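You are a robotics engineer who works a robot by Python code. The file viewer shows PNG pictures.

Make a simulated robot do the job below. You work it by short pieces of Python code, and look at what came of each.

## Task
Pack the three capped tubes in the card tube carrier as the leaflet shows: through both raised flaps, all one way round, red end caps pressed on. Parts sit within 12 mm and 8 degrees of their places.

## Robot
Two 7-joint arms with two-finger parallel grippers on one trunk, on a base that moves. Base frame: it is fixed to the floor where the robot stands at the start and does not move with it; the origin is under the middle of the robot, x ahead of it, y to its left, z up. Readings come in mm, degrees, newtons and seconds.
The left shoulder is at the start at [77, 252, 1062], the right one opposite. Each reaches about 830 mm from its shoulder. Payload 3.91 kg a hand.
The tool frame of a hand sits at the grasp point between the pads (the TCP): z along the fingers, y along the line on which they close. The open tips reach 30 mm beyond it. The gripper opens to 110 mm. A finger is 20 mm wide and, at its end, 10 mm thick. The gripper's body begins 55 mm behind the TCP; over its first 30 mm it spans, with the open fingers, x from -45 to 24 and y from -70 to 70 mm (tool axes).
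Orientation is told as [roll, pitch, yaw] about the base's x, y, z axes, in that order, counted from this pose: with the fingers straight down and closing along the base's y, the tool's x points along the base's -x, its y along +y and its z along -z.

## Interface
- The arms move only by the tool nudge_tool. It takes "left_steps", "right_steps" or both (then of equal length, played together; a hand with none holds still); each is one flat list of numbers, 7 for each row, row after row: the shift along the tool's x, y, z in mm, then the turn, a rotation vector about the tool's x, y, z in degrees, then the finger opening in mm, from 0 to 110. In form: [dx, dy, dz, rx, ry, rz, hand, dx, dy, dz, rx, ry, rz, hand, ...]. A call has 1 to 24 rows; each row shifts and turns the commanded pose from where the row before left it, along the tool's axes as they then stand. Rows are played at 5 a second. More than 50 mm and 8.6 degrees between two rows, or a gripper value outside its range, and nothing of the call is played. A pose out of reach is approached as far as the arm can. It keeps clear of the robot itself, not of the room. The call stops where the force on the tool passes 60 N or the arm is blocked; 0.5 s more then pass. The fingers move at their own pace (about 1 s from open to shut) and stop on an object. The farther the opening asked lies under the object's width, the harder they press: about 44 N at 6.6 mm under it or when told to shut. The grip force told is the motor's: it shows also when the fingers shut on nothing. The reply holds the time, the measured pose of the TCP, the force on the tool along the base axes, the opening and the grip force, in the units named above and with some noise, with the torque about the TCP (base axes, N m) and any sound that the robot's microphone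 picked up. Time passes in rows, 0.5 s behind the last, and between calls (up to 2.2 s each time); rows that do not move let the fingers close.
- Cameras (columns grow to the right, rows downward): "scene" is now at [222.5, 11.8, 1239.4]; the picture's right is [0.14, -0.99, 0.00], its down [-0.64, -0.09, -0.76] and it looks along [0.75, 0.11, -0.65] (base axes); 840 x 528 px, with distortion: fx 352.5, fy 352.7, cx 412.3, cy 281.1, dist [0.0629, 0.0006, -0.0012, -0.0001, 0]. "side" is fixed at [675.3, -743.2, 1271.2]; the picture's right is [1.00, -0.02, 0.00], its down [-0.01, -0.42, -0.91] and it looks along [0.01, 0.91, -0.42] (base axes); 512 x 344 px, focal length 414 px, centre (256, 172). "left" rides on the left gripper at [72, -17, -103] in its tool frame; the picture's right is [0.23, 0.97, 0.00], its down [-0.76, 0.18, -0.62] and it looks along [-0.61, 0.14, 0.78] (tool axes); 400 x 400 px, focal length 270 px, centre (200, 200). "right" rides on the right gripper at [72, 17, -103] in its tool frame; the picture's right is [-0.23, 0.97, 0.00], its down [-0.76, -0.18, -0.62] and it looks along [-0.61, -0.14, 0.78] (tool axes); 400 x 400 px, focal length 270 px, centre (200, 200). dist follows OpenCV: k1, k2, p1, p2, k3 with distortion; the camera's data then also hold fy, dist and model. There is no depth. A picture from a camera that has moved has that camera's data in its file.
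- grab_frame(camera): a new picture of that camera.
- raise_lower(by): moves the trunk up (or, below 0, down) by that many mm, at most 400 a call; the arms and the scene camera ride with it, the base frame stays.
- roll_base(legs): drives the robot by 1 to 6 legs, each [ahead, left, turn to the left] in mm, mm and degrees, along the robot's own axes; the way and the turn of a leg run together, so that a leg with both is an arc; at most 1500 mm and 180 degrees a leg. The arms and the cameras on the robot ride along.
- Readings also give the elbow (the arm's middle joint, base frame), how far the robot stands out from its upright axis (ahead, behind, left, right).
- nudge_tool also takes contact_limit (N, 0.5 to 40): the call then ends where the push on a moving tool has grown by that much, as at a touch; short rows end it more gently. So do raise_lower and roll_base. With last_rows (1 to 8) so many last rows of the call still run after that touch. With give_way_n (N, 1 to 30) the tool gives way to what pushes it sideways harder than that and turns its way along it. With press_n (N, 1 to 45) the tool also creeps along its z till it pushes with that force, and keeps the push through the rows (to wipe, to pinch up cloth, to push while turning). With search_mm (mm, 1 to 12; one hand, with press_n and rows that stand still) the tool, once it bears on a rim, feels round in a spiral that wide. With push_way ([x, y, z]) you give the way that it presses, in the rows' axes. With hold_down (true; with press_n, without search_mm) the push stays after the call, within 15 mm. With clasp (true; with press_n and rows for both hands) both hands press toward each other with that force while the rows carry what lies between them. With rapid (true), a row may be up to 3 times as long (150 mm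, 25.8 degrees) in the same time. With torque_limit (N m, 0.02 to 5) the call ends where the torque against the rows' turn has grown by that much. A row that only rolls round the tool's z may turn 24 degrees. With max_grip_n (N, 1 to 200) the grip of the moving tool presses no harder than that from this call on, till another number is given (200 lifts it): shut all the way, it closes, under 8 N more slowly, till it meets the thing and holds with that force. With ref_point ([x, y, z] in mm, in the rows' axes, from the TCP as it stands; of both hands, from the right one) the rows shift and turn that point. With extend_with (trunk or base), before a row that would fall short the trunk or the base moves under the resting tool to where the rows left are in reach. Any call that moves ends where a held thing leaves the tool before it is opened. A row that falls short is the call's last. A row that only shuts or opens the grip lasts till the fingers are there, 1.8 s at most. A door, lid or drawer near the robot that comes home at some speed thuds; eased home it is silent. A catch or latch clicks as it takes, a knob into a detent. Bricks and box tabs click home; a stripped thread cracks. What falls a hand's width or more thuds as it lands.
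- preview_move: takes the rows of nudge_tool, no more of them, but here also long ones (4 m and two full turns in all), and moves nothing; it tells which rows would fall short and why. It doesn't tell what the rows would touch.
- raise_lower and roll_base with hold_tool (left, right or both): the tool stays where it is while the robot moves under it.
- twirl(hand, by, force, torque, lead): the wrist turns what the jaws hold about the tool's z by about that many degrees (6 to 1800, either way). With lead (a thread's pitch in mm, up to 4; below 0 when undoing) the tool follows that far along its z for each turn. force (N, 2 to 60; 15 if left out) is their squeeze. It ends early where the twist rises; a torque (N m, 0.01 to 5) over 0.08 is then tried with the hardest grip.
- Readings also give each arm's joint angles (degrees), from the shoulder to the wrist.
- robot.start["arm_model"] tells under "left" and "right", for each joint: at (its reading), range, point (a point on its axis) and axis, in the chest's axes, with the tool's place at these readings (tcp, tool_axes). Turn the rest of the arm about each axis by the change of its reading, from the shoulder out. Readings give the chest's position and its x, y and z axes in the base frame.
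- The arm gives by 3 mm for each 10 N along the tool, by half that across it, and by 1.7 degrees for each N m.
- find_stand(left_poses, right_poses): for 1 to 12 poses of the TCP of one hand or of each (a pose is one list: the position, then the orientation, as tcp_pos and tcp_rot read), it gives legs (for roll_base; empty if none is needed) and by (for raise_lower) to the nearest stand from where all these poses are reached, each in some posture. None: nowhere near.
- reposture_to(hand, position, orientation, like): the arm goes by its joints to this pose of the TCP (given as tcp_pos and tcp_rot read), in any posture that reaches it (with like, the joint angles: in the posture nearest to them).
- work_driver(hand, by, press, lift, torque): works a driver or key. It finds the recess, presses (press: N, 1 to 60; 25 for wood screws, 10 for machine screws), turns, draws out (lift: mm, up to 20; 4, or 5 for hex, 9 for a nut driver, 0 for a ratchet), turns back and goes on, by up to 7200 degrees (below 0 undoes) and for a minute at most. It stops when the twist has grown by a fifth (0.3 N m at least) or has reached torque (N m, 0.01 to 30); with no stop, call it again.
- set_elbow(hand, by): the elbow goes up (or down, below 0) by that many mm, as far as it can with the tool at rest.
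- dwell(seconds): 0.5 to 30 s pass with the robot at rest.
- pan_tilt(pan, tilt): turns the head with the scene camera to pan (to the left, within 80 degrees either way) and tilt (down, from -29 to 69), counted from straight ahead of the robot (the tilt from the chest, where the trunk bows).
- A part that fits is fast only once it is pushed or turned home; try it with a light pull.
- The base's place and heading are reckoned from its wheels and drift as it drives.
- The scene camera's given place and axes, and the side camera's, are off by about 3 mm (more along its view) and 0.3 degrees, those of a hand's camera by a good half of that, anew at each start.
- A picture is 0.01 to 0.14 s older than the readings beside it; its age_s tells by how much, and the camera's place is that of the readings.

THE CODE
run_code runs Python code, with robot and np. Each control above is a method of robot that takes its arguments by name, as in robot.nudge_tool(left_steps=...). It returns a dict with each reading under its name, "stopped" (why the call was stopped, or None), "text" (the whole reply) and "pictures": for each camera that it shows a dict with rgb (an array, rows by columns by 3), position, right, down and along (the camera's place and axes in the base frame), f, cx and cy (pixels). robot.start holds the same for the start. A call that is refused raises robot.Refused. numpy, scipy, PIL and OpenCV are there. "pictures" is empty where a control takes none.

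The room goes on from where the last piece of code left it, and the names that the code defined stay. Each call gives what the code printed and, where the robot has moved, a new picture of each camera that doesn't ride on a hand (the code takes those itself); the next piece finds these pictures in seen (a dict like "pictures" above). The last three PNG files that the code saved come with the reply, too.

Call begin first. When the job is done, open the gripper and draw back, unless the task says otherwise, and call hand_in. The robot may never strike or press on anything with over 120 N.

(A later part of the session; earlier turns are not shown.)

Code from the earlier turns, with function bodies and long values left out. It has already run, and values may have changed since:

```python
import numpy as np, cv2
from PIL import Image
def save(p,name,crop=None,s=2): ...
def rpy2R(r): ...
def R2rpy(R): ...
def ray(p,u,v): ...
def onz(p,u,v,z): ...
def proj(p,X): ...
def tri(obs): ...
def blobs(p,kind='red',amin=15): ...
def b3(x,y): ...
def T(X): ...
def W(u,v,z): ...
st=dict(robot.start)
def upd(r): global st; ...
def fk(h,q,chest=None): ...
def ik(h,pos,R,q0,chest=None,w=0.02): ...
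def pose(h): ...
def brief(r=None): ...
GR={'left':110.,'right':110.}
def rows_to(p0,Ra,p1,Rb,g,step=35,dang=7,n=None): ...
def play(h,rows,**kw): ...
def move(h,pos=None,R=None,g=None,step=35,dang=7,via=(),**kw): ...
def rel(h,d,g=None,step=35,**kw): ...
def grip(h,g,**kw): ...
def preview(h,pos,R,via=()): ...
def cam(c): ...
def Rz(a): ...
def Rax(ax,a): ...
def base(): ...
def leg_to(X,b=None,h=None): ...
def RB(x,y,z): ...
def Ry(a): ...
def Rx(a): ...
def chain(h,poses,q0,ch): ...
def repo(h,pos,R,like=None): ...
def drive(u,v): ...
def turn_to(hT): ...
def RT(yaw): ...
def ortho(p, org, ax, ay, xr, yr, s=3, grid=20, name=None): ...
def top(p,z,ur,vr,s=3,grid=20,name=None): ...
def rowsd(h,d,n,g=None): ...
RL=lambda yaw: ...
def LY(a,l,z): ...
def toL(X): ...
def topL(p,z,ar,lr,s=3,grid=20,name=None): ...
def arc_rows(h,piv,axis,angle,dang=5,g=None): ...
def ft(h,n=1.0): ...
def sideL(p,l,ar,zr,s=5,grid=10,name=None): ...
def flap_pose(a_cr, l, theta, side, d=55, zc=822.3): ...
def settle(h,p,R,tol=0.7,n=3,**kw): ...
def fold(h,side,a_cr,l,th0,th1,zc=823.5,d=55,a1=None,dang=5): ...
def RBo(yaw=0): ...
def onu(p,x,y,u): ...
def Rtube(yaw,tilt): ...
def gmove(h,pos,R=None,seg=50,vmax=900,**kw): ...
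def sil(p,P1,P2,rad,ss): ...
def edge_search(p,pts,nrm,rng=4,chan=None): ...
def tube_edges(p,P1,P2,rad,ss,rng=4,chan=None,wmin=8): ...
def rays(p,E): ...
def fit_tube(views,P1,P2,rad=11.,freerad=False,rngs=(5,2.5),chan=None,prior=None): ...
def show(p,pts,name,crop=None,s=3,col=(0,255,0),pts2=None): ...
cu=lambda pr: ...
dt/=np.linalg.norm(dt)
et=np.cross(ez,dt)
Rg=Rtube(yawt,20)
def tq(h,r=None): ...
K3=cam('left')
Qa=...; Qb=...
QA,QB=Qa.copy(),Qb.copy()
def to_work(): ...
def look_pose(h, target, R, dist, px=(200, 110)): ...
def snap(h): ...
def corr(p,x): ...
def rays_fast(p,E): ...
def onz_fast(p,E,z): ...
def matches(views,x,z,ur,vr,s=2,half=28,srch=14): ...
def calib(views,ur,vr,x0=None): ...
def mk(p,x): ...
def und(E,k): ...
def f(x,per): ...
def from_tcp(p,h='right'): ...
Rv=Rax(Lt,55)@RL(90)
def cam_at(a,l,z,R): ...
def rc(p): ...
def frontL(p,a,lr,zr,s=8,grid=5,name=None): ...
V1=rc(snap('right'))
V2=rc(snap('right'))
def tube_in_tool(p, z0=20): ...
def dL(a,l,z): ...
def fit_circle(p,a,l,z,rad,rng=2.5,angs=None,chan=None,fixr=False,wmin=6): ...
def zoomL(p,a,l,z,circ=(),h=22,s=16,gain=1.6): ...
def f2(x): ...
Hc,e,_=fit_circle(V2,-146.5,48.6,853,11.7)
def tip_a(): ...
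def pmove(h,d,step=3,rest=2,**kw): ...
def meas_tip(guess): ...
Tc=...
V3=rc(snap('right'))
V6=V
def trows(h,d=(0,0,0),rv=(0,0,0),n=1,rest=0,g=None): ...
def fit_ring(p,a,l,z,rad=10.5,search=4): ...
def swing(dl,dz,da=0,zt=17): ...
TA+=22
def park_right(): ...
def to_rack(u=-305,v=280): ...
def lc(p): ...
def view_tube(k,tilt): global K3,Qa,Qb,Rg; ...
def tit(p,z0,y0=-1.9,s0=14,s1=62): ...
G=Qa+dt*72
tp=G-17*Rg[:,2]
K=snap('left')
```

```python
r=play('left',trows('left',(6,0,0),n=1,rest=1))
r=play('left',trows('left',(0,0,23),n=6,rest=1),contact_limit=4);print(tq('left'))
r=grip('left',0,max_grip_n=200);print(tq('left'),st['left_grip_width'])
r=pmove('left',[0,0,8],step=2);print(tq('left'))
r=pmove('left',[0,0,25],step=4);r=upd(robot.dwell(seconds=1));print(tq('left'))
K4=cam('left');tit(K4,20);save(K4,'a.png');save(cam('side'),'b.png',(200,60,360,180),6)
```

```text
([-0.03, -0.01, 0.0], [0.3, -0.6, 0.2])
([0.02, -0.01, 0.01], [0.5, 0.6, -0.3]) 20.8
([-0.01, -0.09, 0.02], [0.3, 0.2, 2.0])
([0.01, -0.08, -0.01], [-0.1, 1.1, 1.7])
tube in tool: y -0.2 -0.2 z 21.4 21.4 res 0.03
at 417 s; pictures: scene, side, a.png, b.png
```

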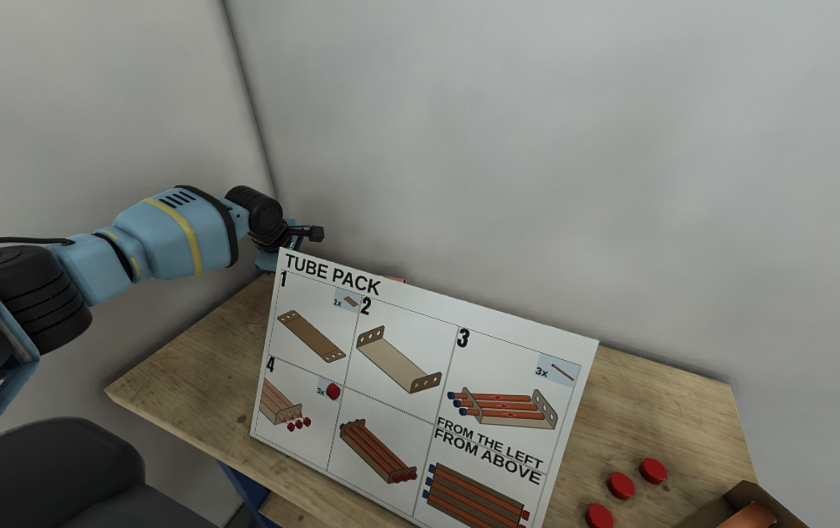

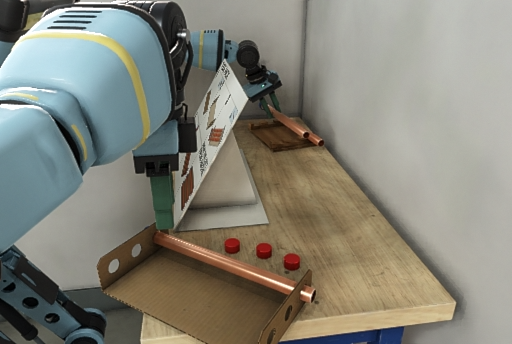

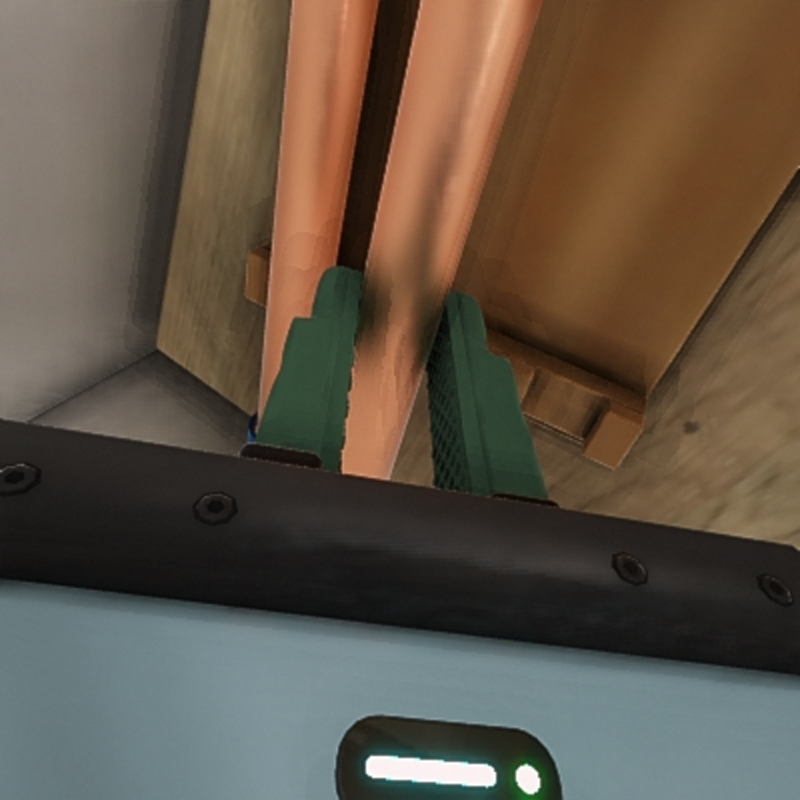

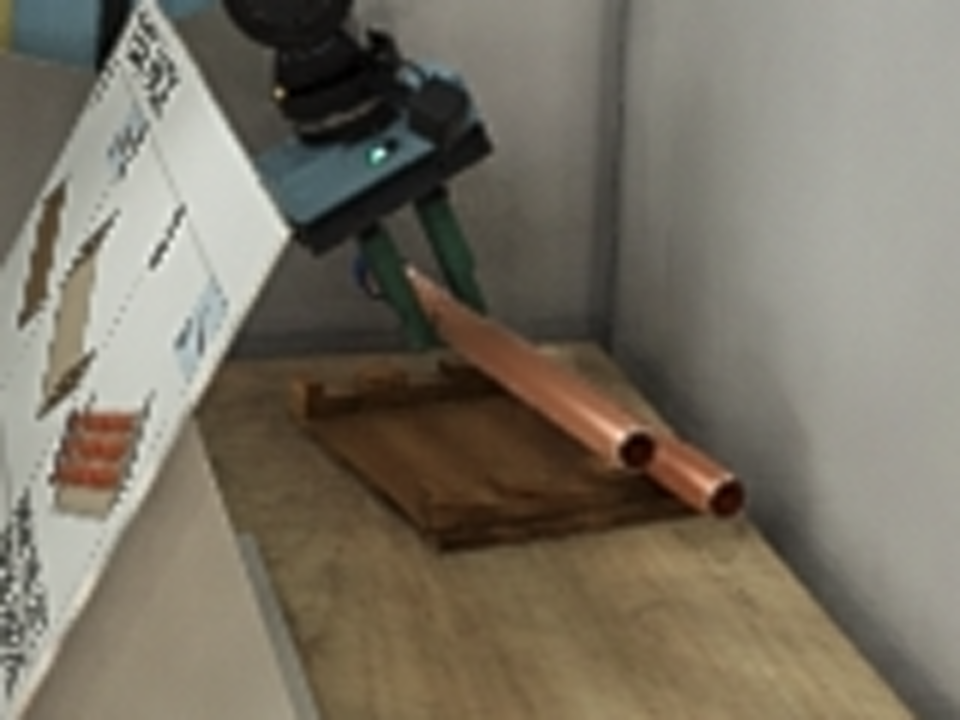

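```python
Qa2=Qa.copy()
def bring_back():
    ok=gmove('left',W(300,810,1165),Rtube(102,25),step=25) and gmove('left',W(65,640,1165),Rtube(92,22),step=25)
    if not ok: return False
    ok=to_work();r=upd(robot.pan_tilt(pan=0,tilt=50));return ok
print(bring_back());brief();tit(cam('left'),21)
S=cam('scene');topL(S,823.5,(-260,280),(-140,200),2,name='b.png');
```

```text
base T [-383.4  201.     0. ] head 0.6999999999999993 None
base T [-366.3 -120.3    0. ] head 1.3000000000000007 None
base T [-289.3 -300.3    0. ] head 1.3000000000000007 None
base T [-286.7 -299.     0. ] head 47.2 None
base T [-220.5 -289.3    0. ] head 47.3 None
True
t 441.5 stopped None base [342.8, -614.6, 55.3]
  left pos [258.1, -110.3, 1165.4] T [-234.   222.  1165.4] rot [-22.2, -0.2, 146.5] F [0.4, 1.0, -1.8] w 20.8 43.9 q [ 119   79  -57  132   98 -105  144] elb [-547.6  202.7 1193.4]
  right pos [759.8, -491.4, 1029.8] T [ 209.8 -225.3 1029.8] rot [0.1, 0.0, 55.3] F [0.9, -0.3, 0.1] w 50.1 0.1 q [ 100   66  -64  137   97 -103   70] elb [ 321.6 -504.6 1145.7]
tube in tool: y -0.1 -0.1 z 21.6 21.6 res 0.02
at 442 s; pictures: scene, side, b.png
```

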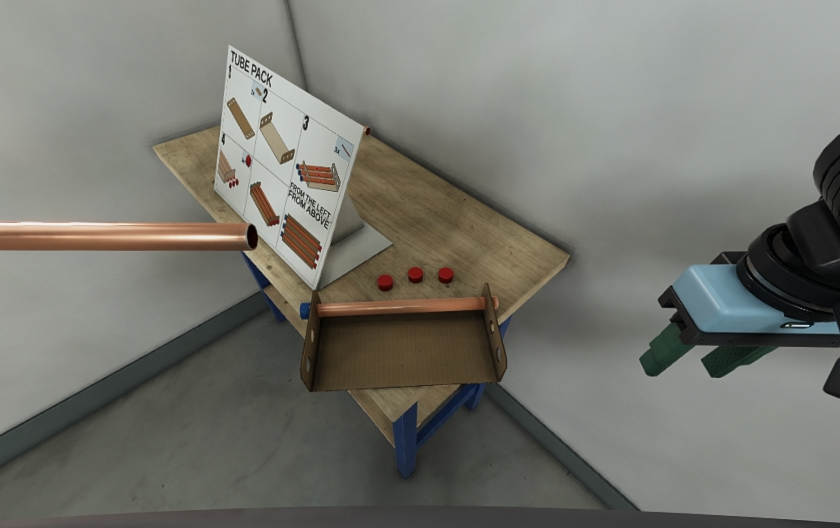

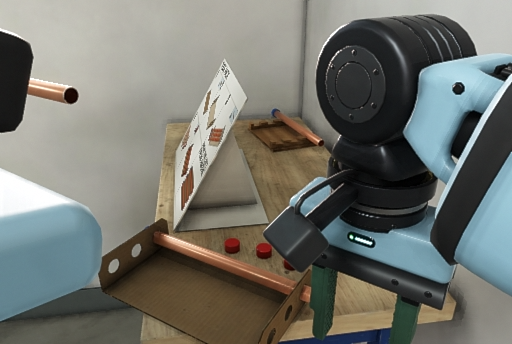

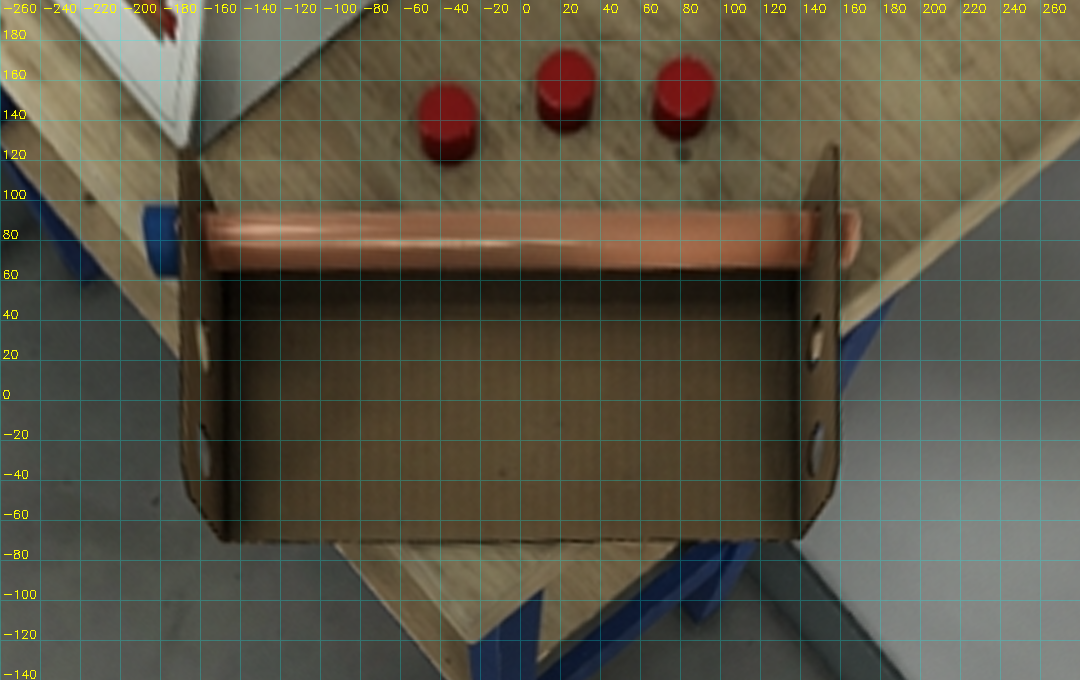

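```python
def stage1(lh,ZT):
    global V1,V2
    Rl=RL(90.5)
    r=move('left',LY(-425,lh-2,890+ZT),Rl,via=[(LY(-425,-20,1000),Rl)],step=25)
    pv=cam_at(35,lh-3,903,Rv)
    r=move('right',pv+[0,0,45],Rv,g=50,via=[(LY(150,-20,1000),RL(0)),(LY(50,0,990),RL(90))])
    V1=rc(snap('right'))
    r=move('right',pv,Rv,step=15,contact_limit=4);V2=rc(snap('right'));print(toL(V1['position']),toL(V2['position']),toL(pose('left')[0]),st['left_tcp_rot'])
    a=frontL(V1,-147,(lh-55,lh+55),(815,925),6);b=frontL(V2,-147,(lh-55,lh+55),(815,925),6);Image.fromarray(np.hstack([a,b])).save('a.png')
    a=frontL(V1,-198,(lh-25,lh+25),(870,920),10);b=frontL(V2,-198,(lh-25,lh+25),(870,920),10);Image.fromarray(np.hstack([a,b])).save('b.png')
    topL(cam('scene'),890,(-560,-140),(lh-50,lh+50),3,10,'c.png')
stage1(3,21.6)
```

```text
[ 32.5   0.1 949.7] [ 35.8  -0.5 905.5] [-423.1    1.1  913.1] [-0.1, 0.1, 148.4]
at 454 s; pictures: scene, side, a.png, b.png, c.png
```

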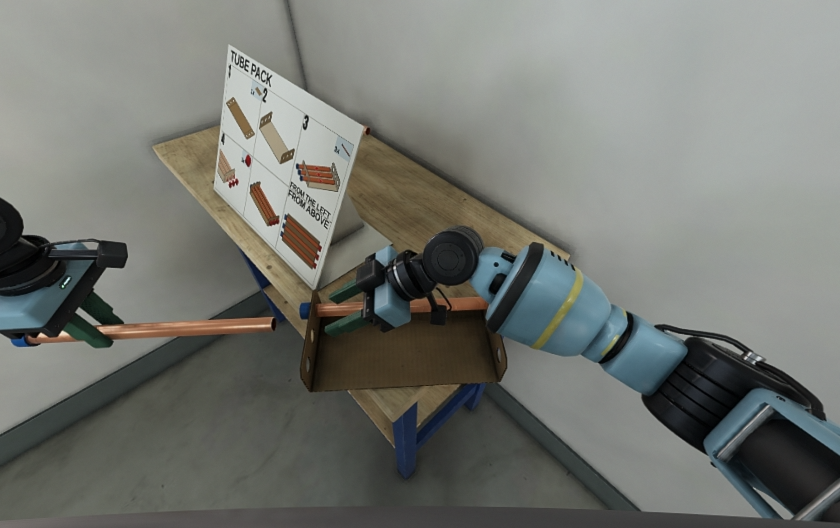

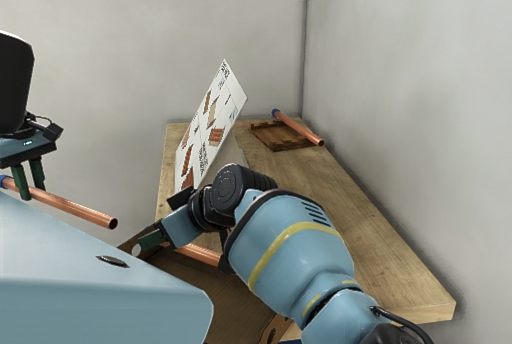

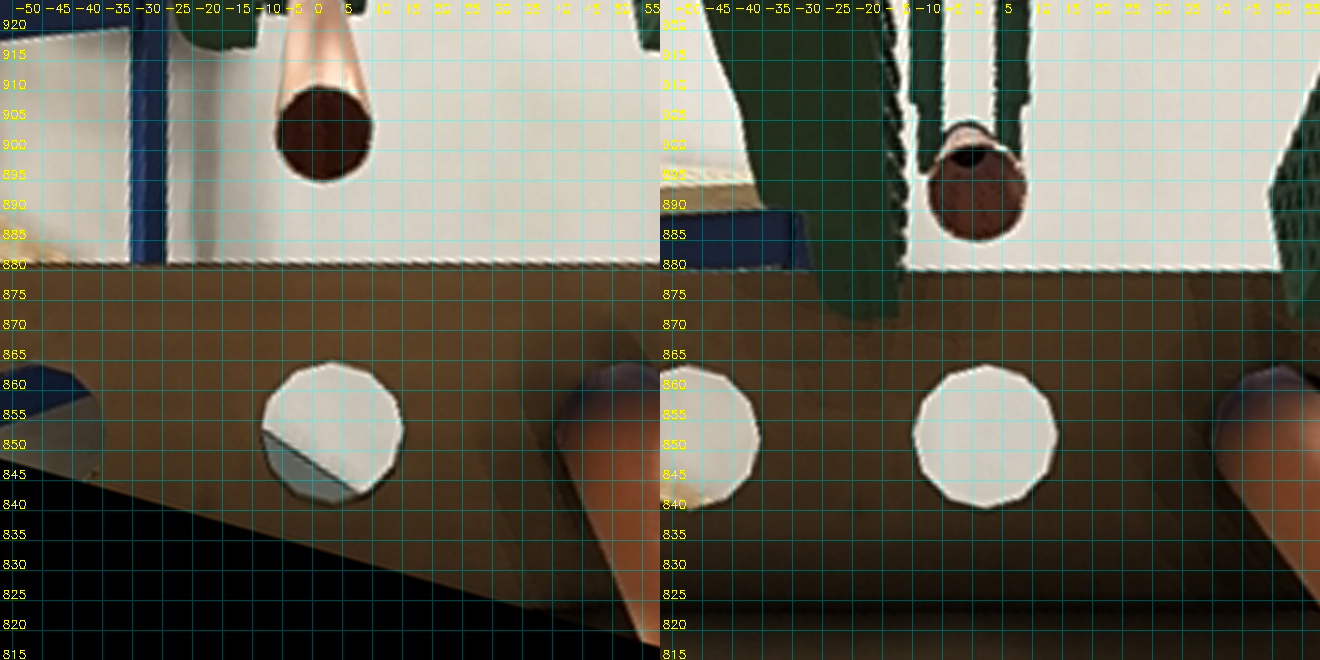

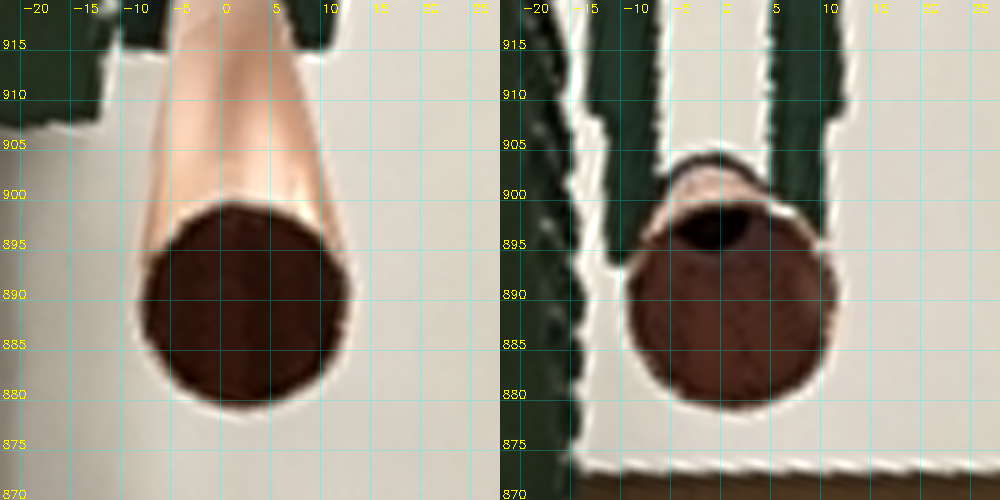

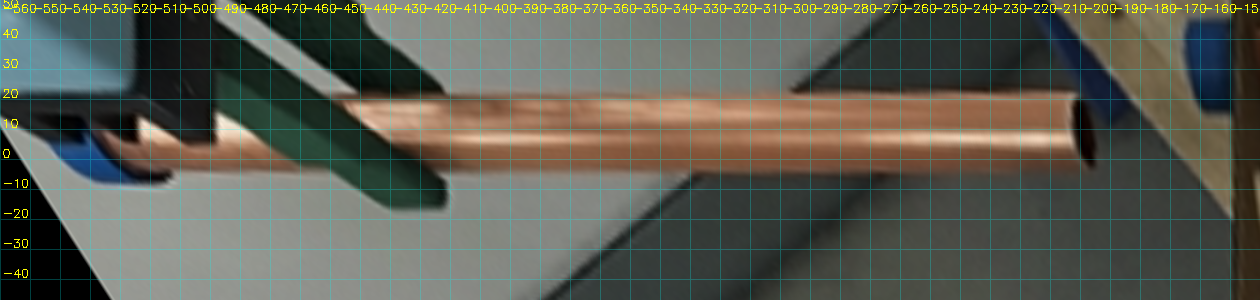

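```python
def align1(lh,ta,ltip):
    global TA,Hc,Tc,V3
    TA=ta
    Hc,e,_=fit_circle(V2,-146.5,lh,852.5,11.7);print('hole',f2(Hc),round(e,2))
    Tc,e,_=fit_circle(V2,TA,ltip,889.5,10);print('tip',f2(Tc),round(e,2))
    r=pmove('left',dL(18,Hc[0]-Tc[0],Hc[1]-Tc[1]),step=6);TA+=18
    d=-158-TA;r=pmove('left',dL(d,0,0),step=4);TA+=d
    g=Hc[:2].copy()
    for i,da in enumerate((4,2,1,0)):
        V3=rc(snap('right'));Tc,e,_=fit_circle(V3,TA,*g,10,angs=np.arange(200,345,5),fixr=True,rng=2.5 if i==0 else 1.2)
        err=Hc[:2]-Tc[:2];print('TA',TA,f2(Tc[:2]),'res %.2f'%e,'err',f2(err))
        if np.abs(err).max()>3.5 or e>.3 or da==0: break
        r=pmove('left',dL(da,*(err*.9)),step=2);TA+=da;g=Hc[:2].copy()
    Image.fromarray(np.hstack([zoomL(V3,TA,*Hc[:2],[(*Tc,(0,255,255))]),zoomL(V3,-146.5,*Hc[:2],[(*Hc,(0,255,0))])])).save('a.png')
    save(cam('scene'),'b.png',(250,280,400,400),6)
align1(2.3,-194.5,1.3)
```

```text
hole [2.1, 852.49, 11.69] 0.09
tip [1.12, 889.62, 10.24] 0.09
TA -158.0 [1.97, 852.17] res 0.08 err [0.12, 0.32]
TA -154.0 [1.97, 852.24] res 0.07 err [0.13, 0.25]
TA -152.0 [2.58, 852.08] res 0.08 err [-0.48, 0.4]
TA -151.0 [1.59, 852.48] res 0.06 err [0.5, 0.01]
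at 463 s; pictures: scene, side, a.png, b.png
```

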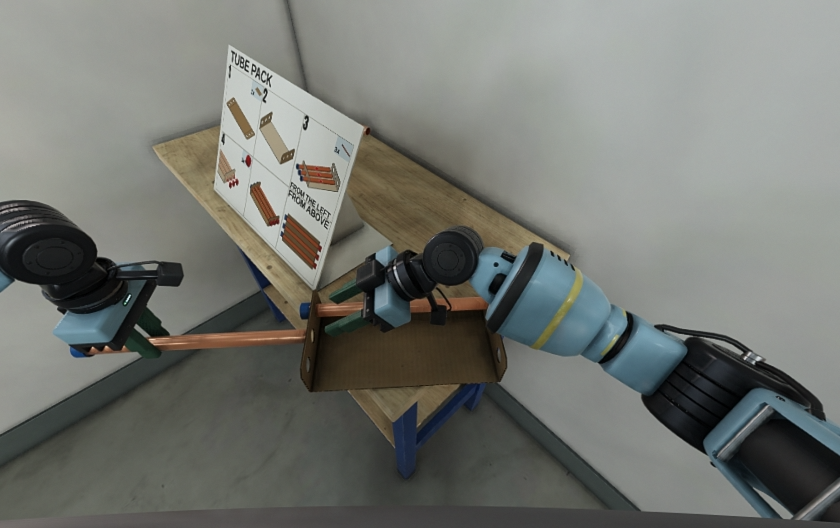

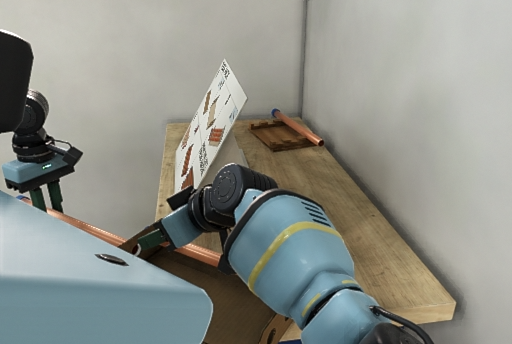

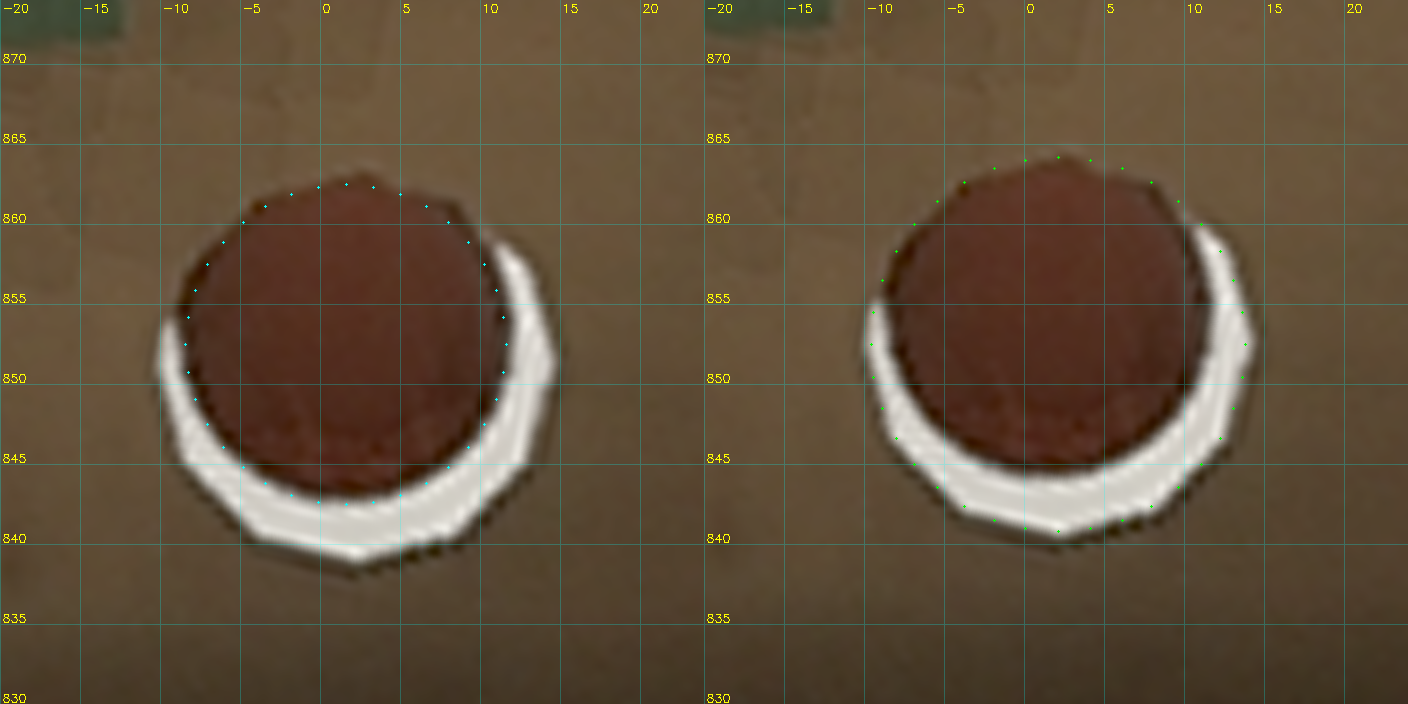

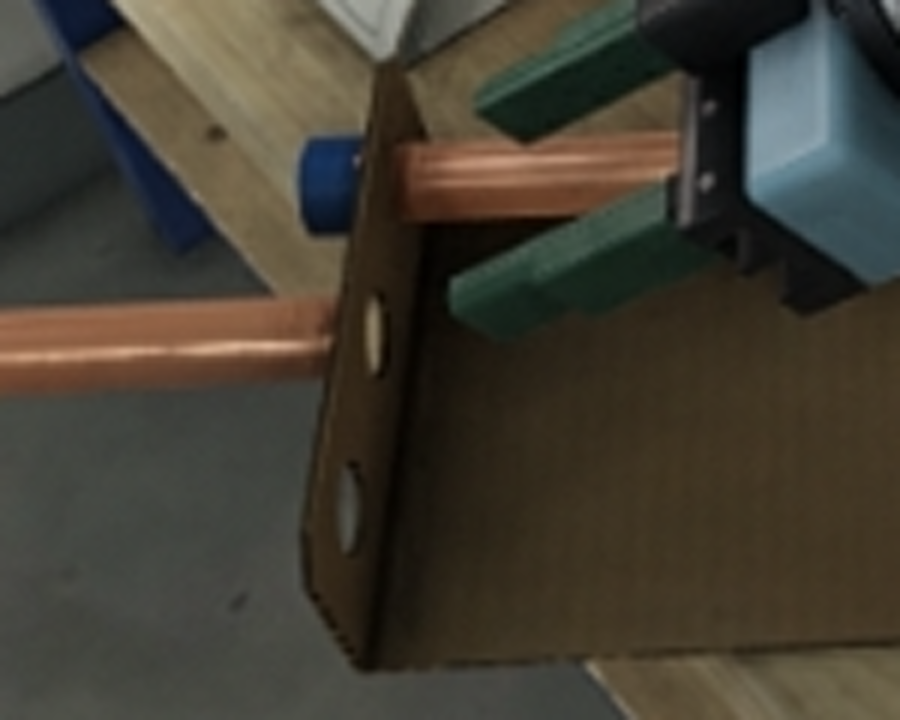

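```python
def enter1(dl=0,dz=0):
    global TA
    r=pmove('left',dL(4,dl,dz),step=1);Va=rc(snap('right'))
    r=pmove('left',dL(8,0,0),step=1.5);Vb=rc(snap('right'));TA+=12
    Image.fromarray(np.hstack([zoomL(V,-146.5,*Hc[:2],[(*Hc,(0,255,0))],h=34,s=10) for V in (Va,Vb)])).save('a.png')
    save(cam('scene'),'b.png',(250,280,400,400),6)
enter1(0.25,0)
```

```text
at 467 s; pictures: scene, side, a.png, b.png
```

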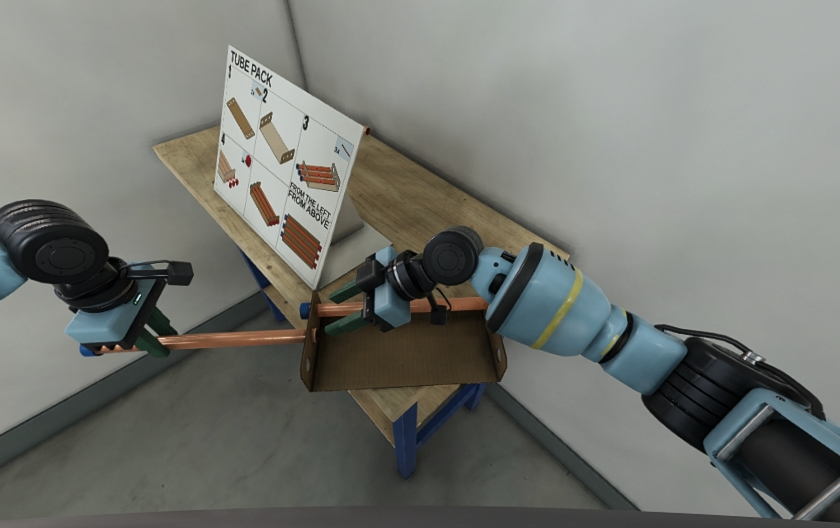

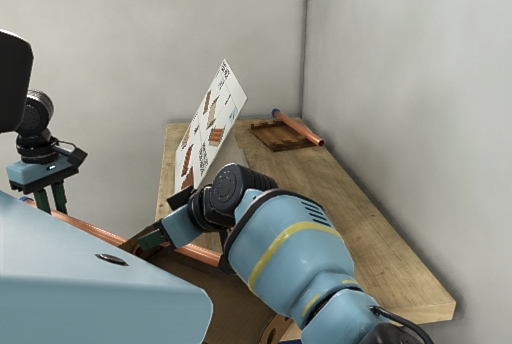

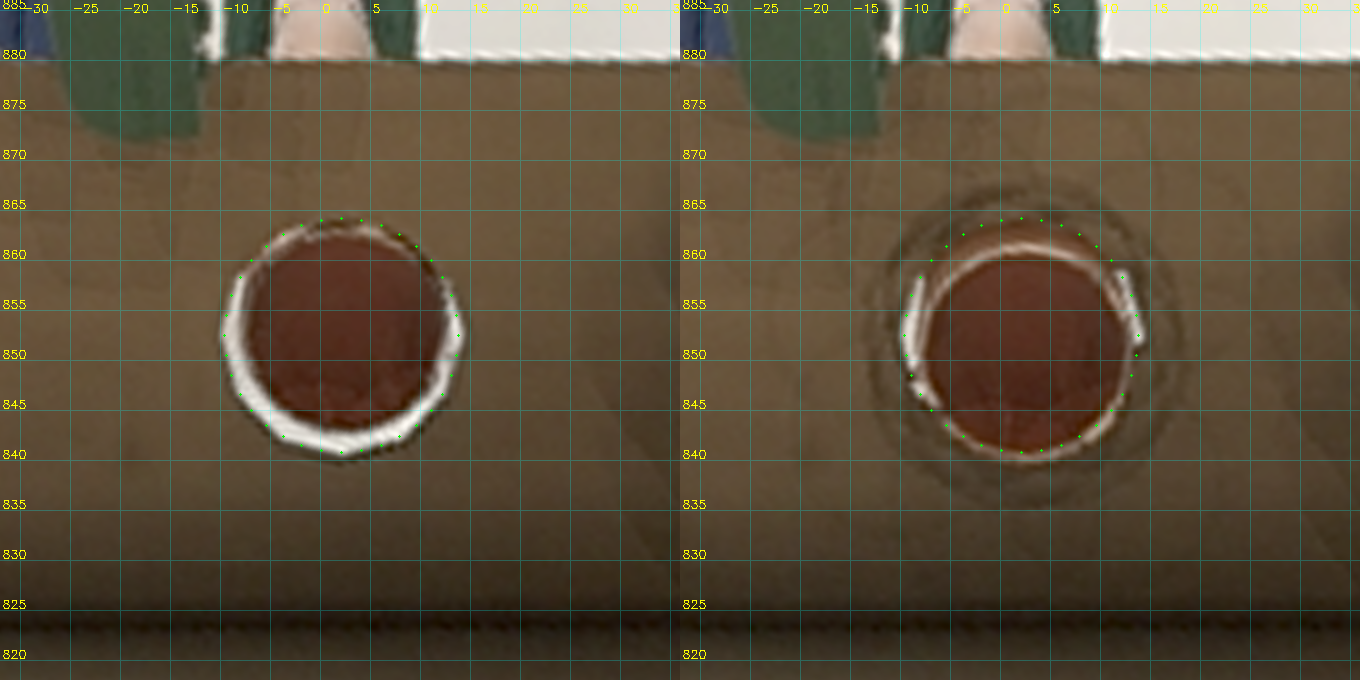

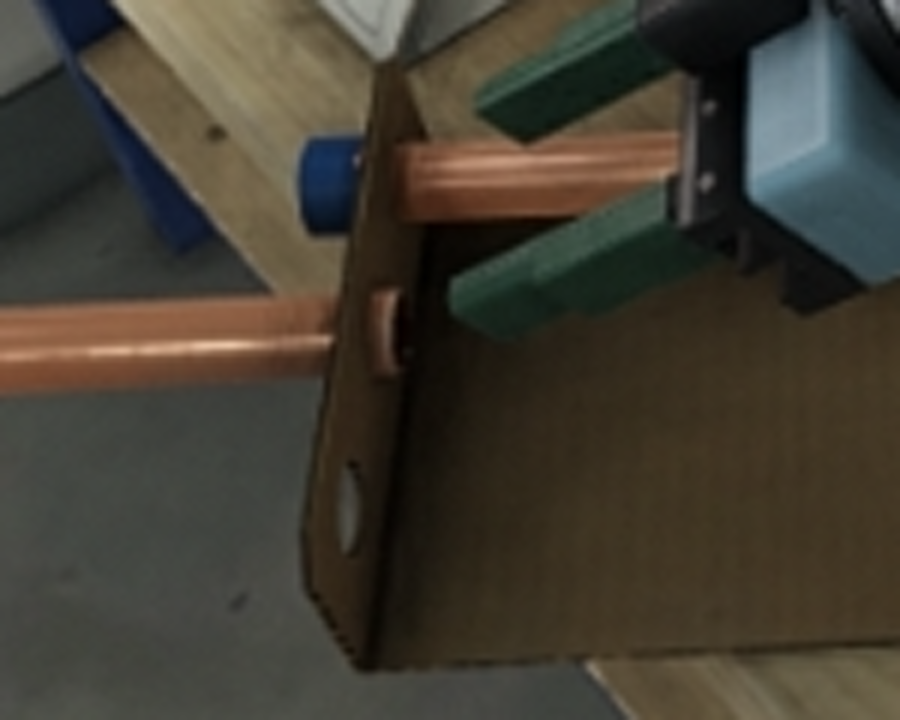

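```python
def outside(lh):
    r=rel('right',dL(20,-5,60))
    pv2=cam_at(330,lh,854,Rv)
    r=move('right',pv2+[0,0,15],Rv,g=74,via=[(pv2+[0,0,100],Rv)]);r=move('right',pv2,Rv,step=5,contact_limit=4)
def feed(lh):
    global TA,V6
    V=rc(snap('right'));ims=[zoomL(V,143,lh,852,h=34,s=5)];print(toL(V['position']),toL(pose('left')[0]))
    tot=-166.5-toL(pose('left')[0])[0]
    for i in range(3):
        r=play('left',trows('left',(tot/3,0,0),n=17,rest=2),contact_limit=4);TA+=tot/3
        V=rc(snap('right'));ims.append(zoomL(V,143,lh,852,h=34,s=5));print(r['stopped'],tq('left'),toL(pose('left')[0]))
        if r['stopped']: break
    Image.fromarray(np.hstack(ims)).save('a.png');V6=V
    save(cam('scene'),'b.png',(220,240,540,410),4);save(cam('left'),'c.png');print(TA)
outside(6);feed(6)
```

```text
[328.2   6.8 857. ] [-369.9    0.8  875.1]
None ([-0.04, -0.1, 0.01], [-0.2, 0.1, 1.7]) [-302.3    1.3  876.7]
None ([-0.05, -0.14, -0.02], [-1.2, 0.0, 2.1]) [-233.3    3.6  874.5]
None ([0.01, -0.11, -0.03], [0.4, 0.9, 3.0]) [-165.2    3.   874.9]
64.43651020275394
at 486 s; pictures: scene, side, a.png, b.png, c.png
```

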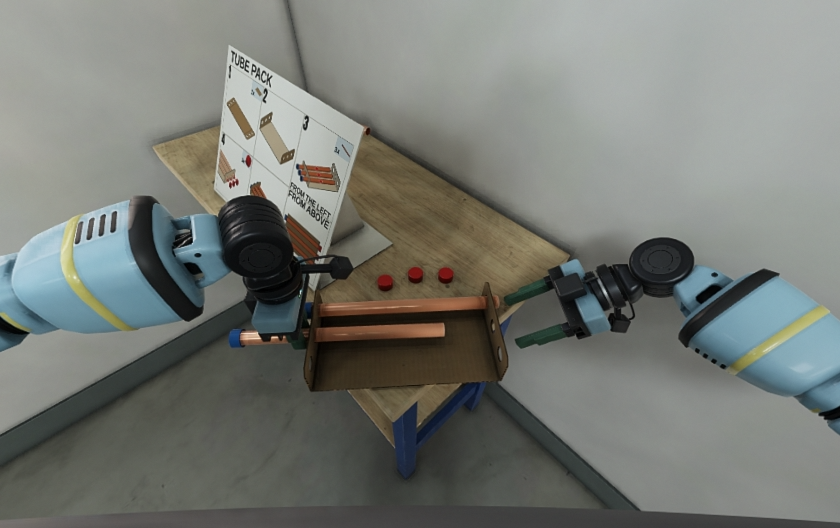

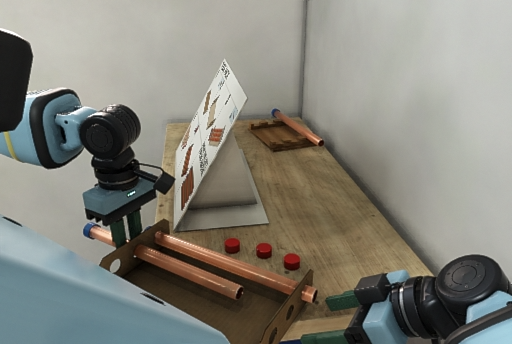

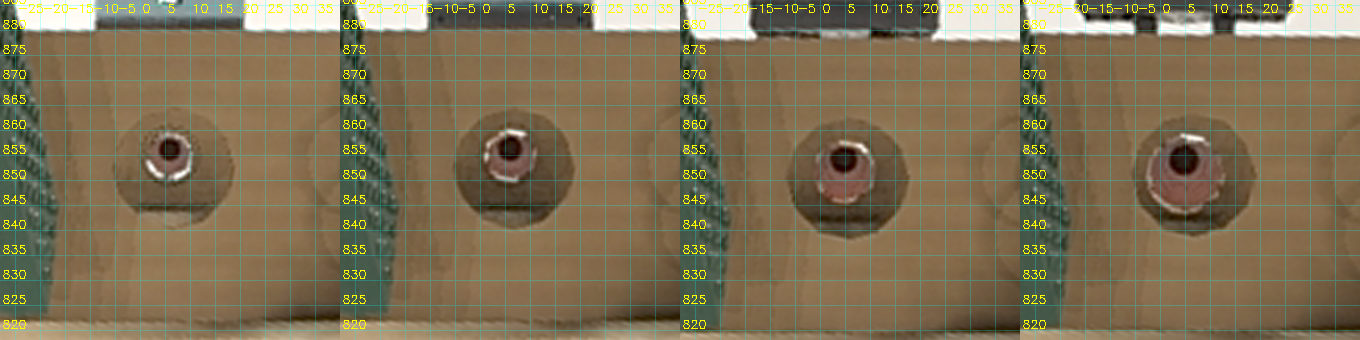

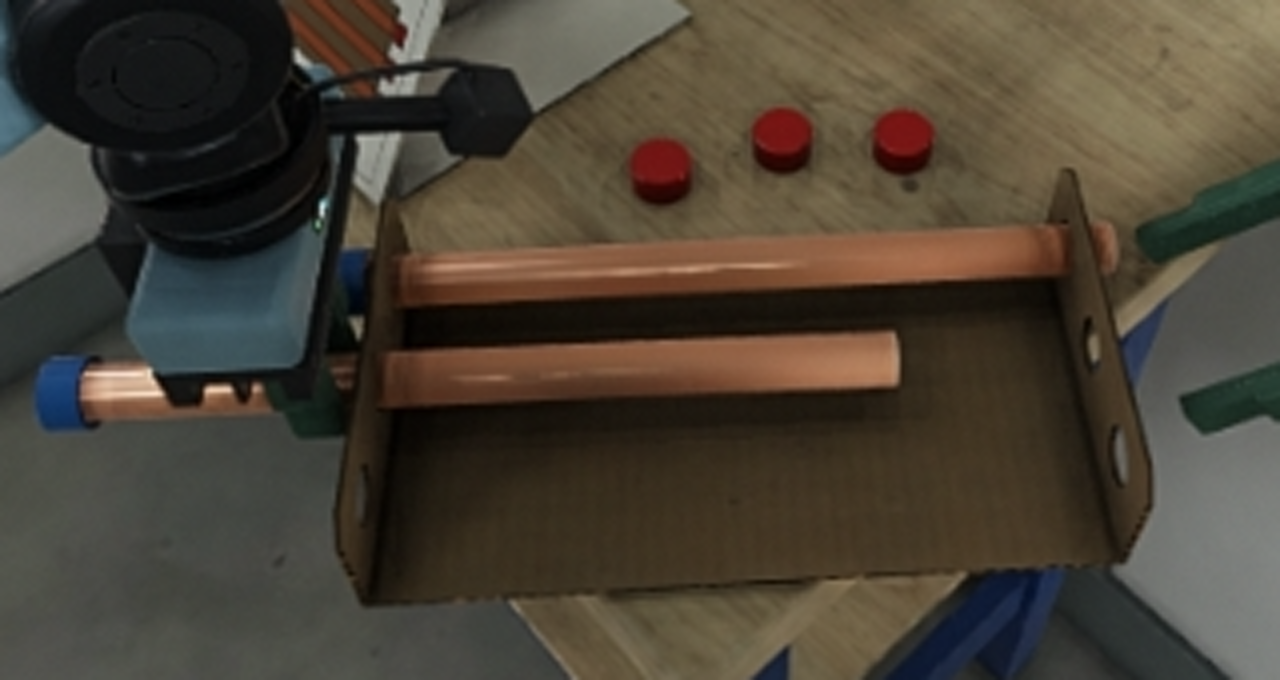

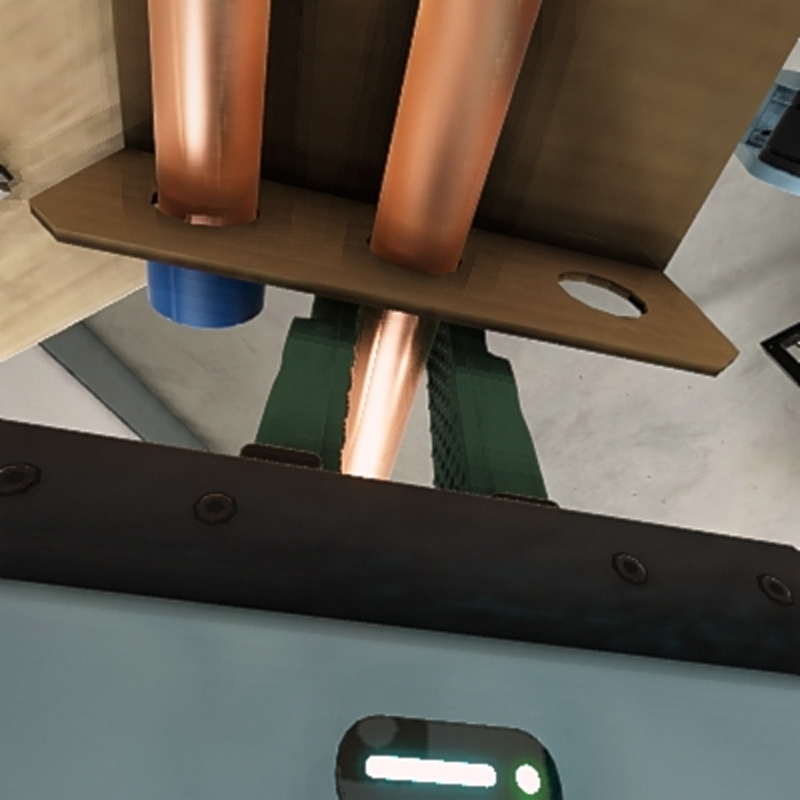

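```python
def regrip(ZT,lh):
    r=play('left',trows('left',(0,0,0.8),(0,-4.6,0),n=10,rest=2),ref_point=[21,0,ZT]);print(tq('left'))
    GR['left']=27;r=play('left',trows('left',rest=3));GR['left']=33;r=play('left',trows('left',rest=3))
    r=play('left',trows('left',(0,0,-55),n=4,rest=1)+trows('left',(120,0,0),n=6,rest=1)+trows('left',(0,0,22),n=2,rest=1))
    y0,y1,z=tit(snap('left'),ZT+33)
    if abs(y0)>4 or abs(z-ZT-33)>5: print('tube has moved');save(cam('left'),'c.png');return False
    r=play('left',trows('left',(0,y0*.7,z-18),n=9,rest=1),contact_limit=3);print(toL(pose('left')[0]))
    if r['stopped']: return False
    r=grip('left',0);print(st['left_grip_width'],tq('left'))
    r=play('left',trows('left',(0,-y0*.7,-1.6),(0,4.6,0),n=10,rest=2),ref_point=[-99,0,18]);print(tq('left'),st['left_tcp_rot'],toL(pose('left')[0]))
    Va=rc(snap('right'))
    Image.fromarray(np.hstack([zoomL(V,143,lh,852,h=22,s=12) for V in (V6,Va)])).save('a.png')
    save(cam('scene'),'b.png',(220,240,540,410),4);save(cam('left'),'c.png');return True
print(regrip(21.6,6))
```

```text
([-0.0, -0.12, 0.0], [0.7, -0.0, 3.4])
tube in tool: y -1.6 -1.6 z 54.3 54.3 res 0.03
[-44.5   4.6 863.6]
21.0 ([-0.04, 0.01, -0.1], [1.1, 2.0, -0.1])
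([0.0, 0.21, 0.05], [0.9, -0.0, 2.8]) [0.2, 0.0, 148.5] [-46.2   5.  872.9]
True
at 501 s; pictures: scene, side, a.png, b.png, c.png
```

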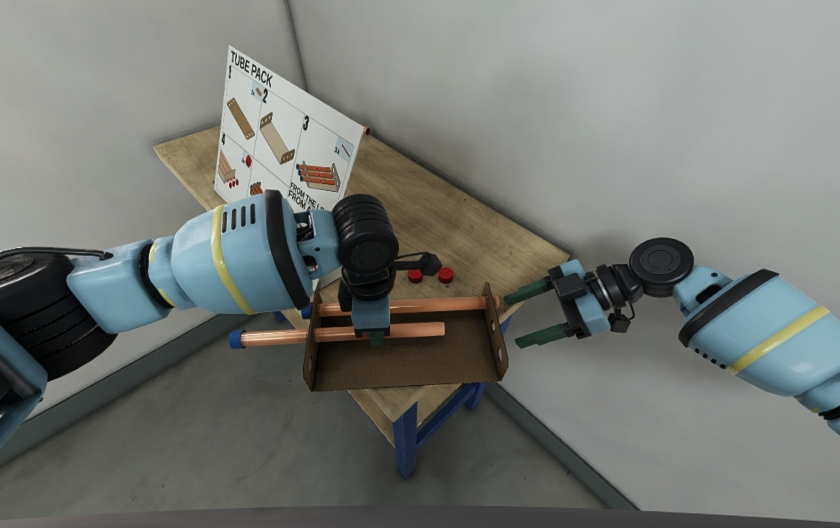

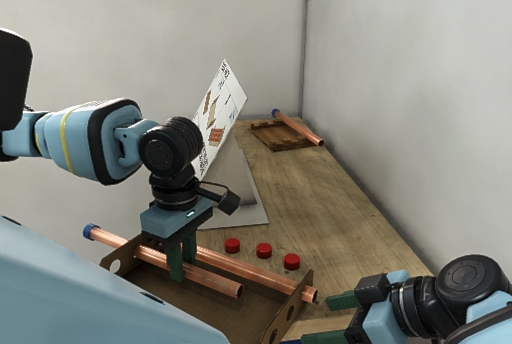

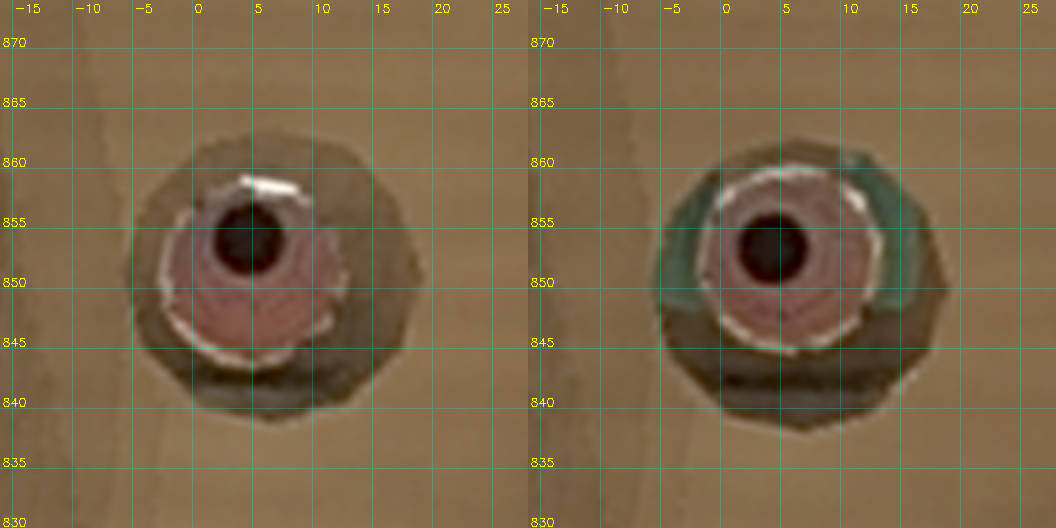

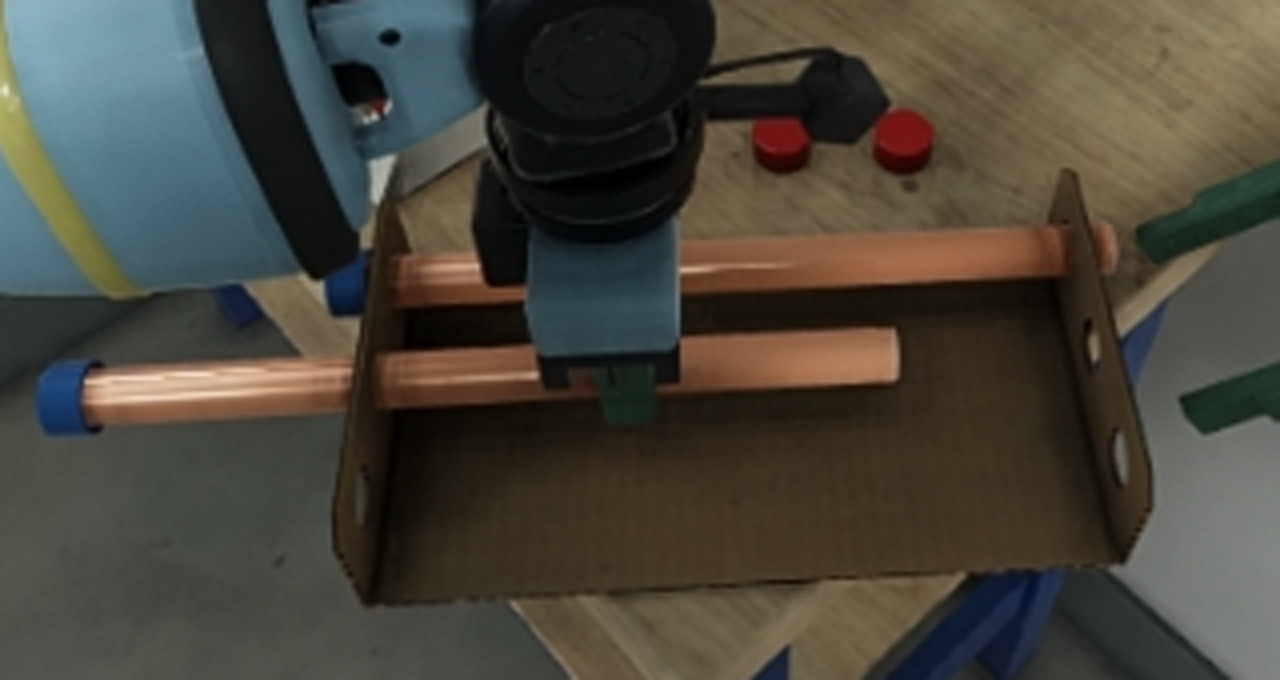

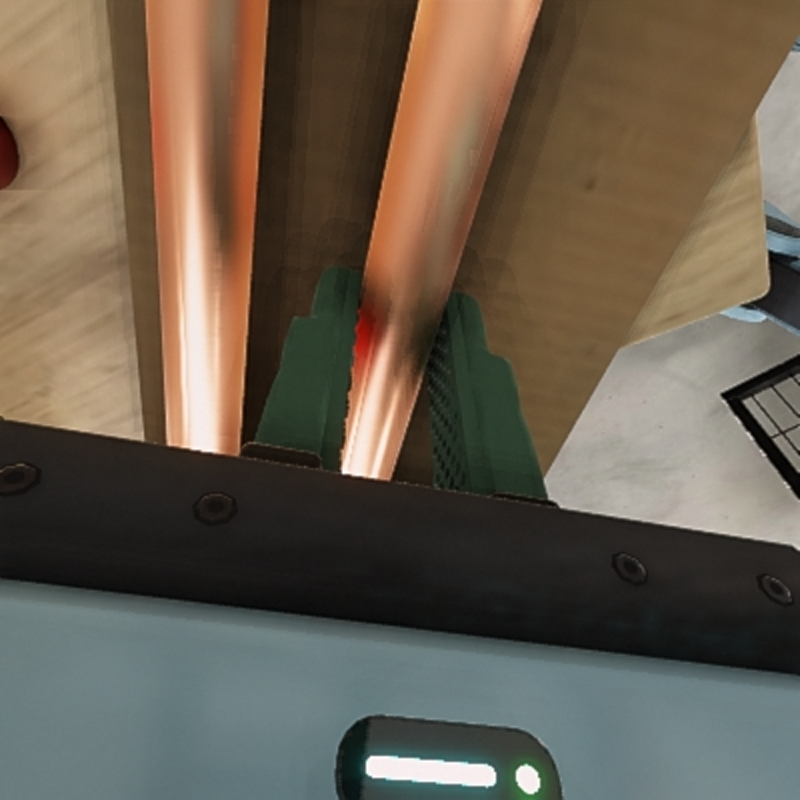

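```python
def tqm(h,n=3):
    M=[];F=[]
    for i in range(n):
        r=upd(robot.dwell(seconds=1));m,f=tq(h);M.append(m);F.append(f)
    return f2(np.mean(M,0)),f2(np.mean(F,0))
print(tqm('left'))
r=play('left',trows('left',(0,0,1.0),n=1,rest=2));print(tqm('left'))
r=play('left',trows('left',(68,0,0),n=17,rest=2),contact_limit=4);TA+=68;print(tqm('left'))
Vb=rc(snap('right'))
Image.fromarray(np.hstack([zoomL(Vb,144,6,852),zoomL(Vb,TA,6,852)])).save('a.png')
save(cam('scene'),'b.png',(220,240,540,410),4)
```

```text
([0.0, 0.15, 0.0], [-0.03, -0.17, 2.13])
([-0.0, 0.13, -0.01], [-0.03, -0.1, 1.53])
([0.03, 0.16, 0.01], [0.0, -0.2, 1.57])
at 515 s; pictures: scene, side, a.png, b.png
```

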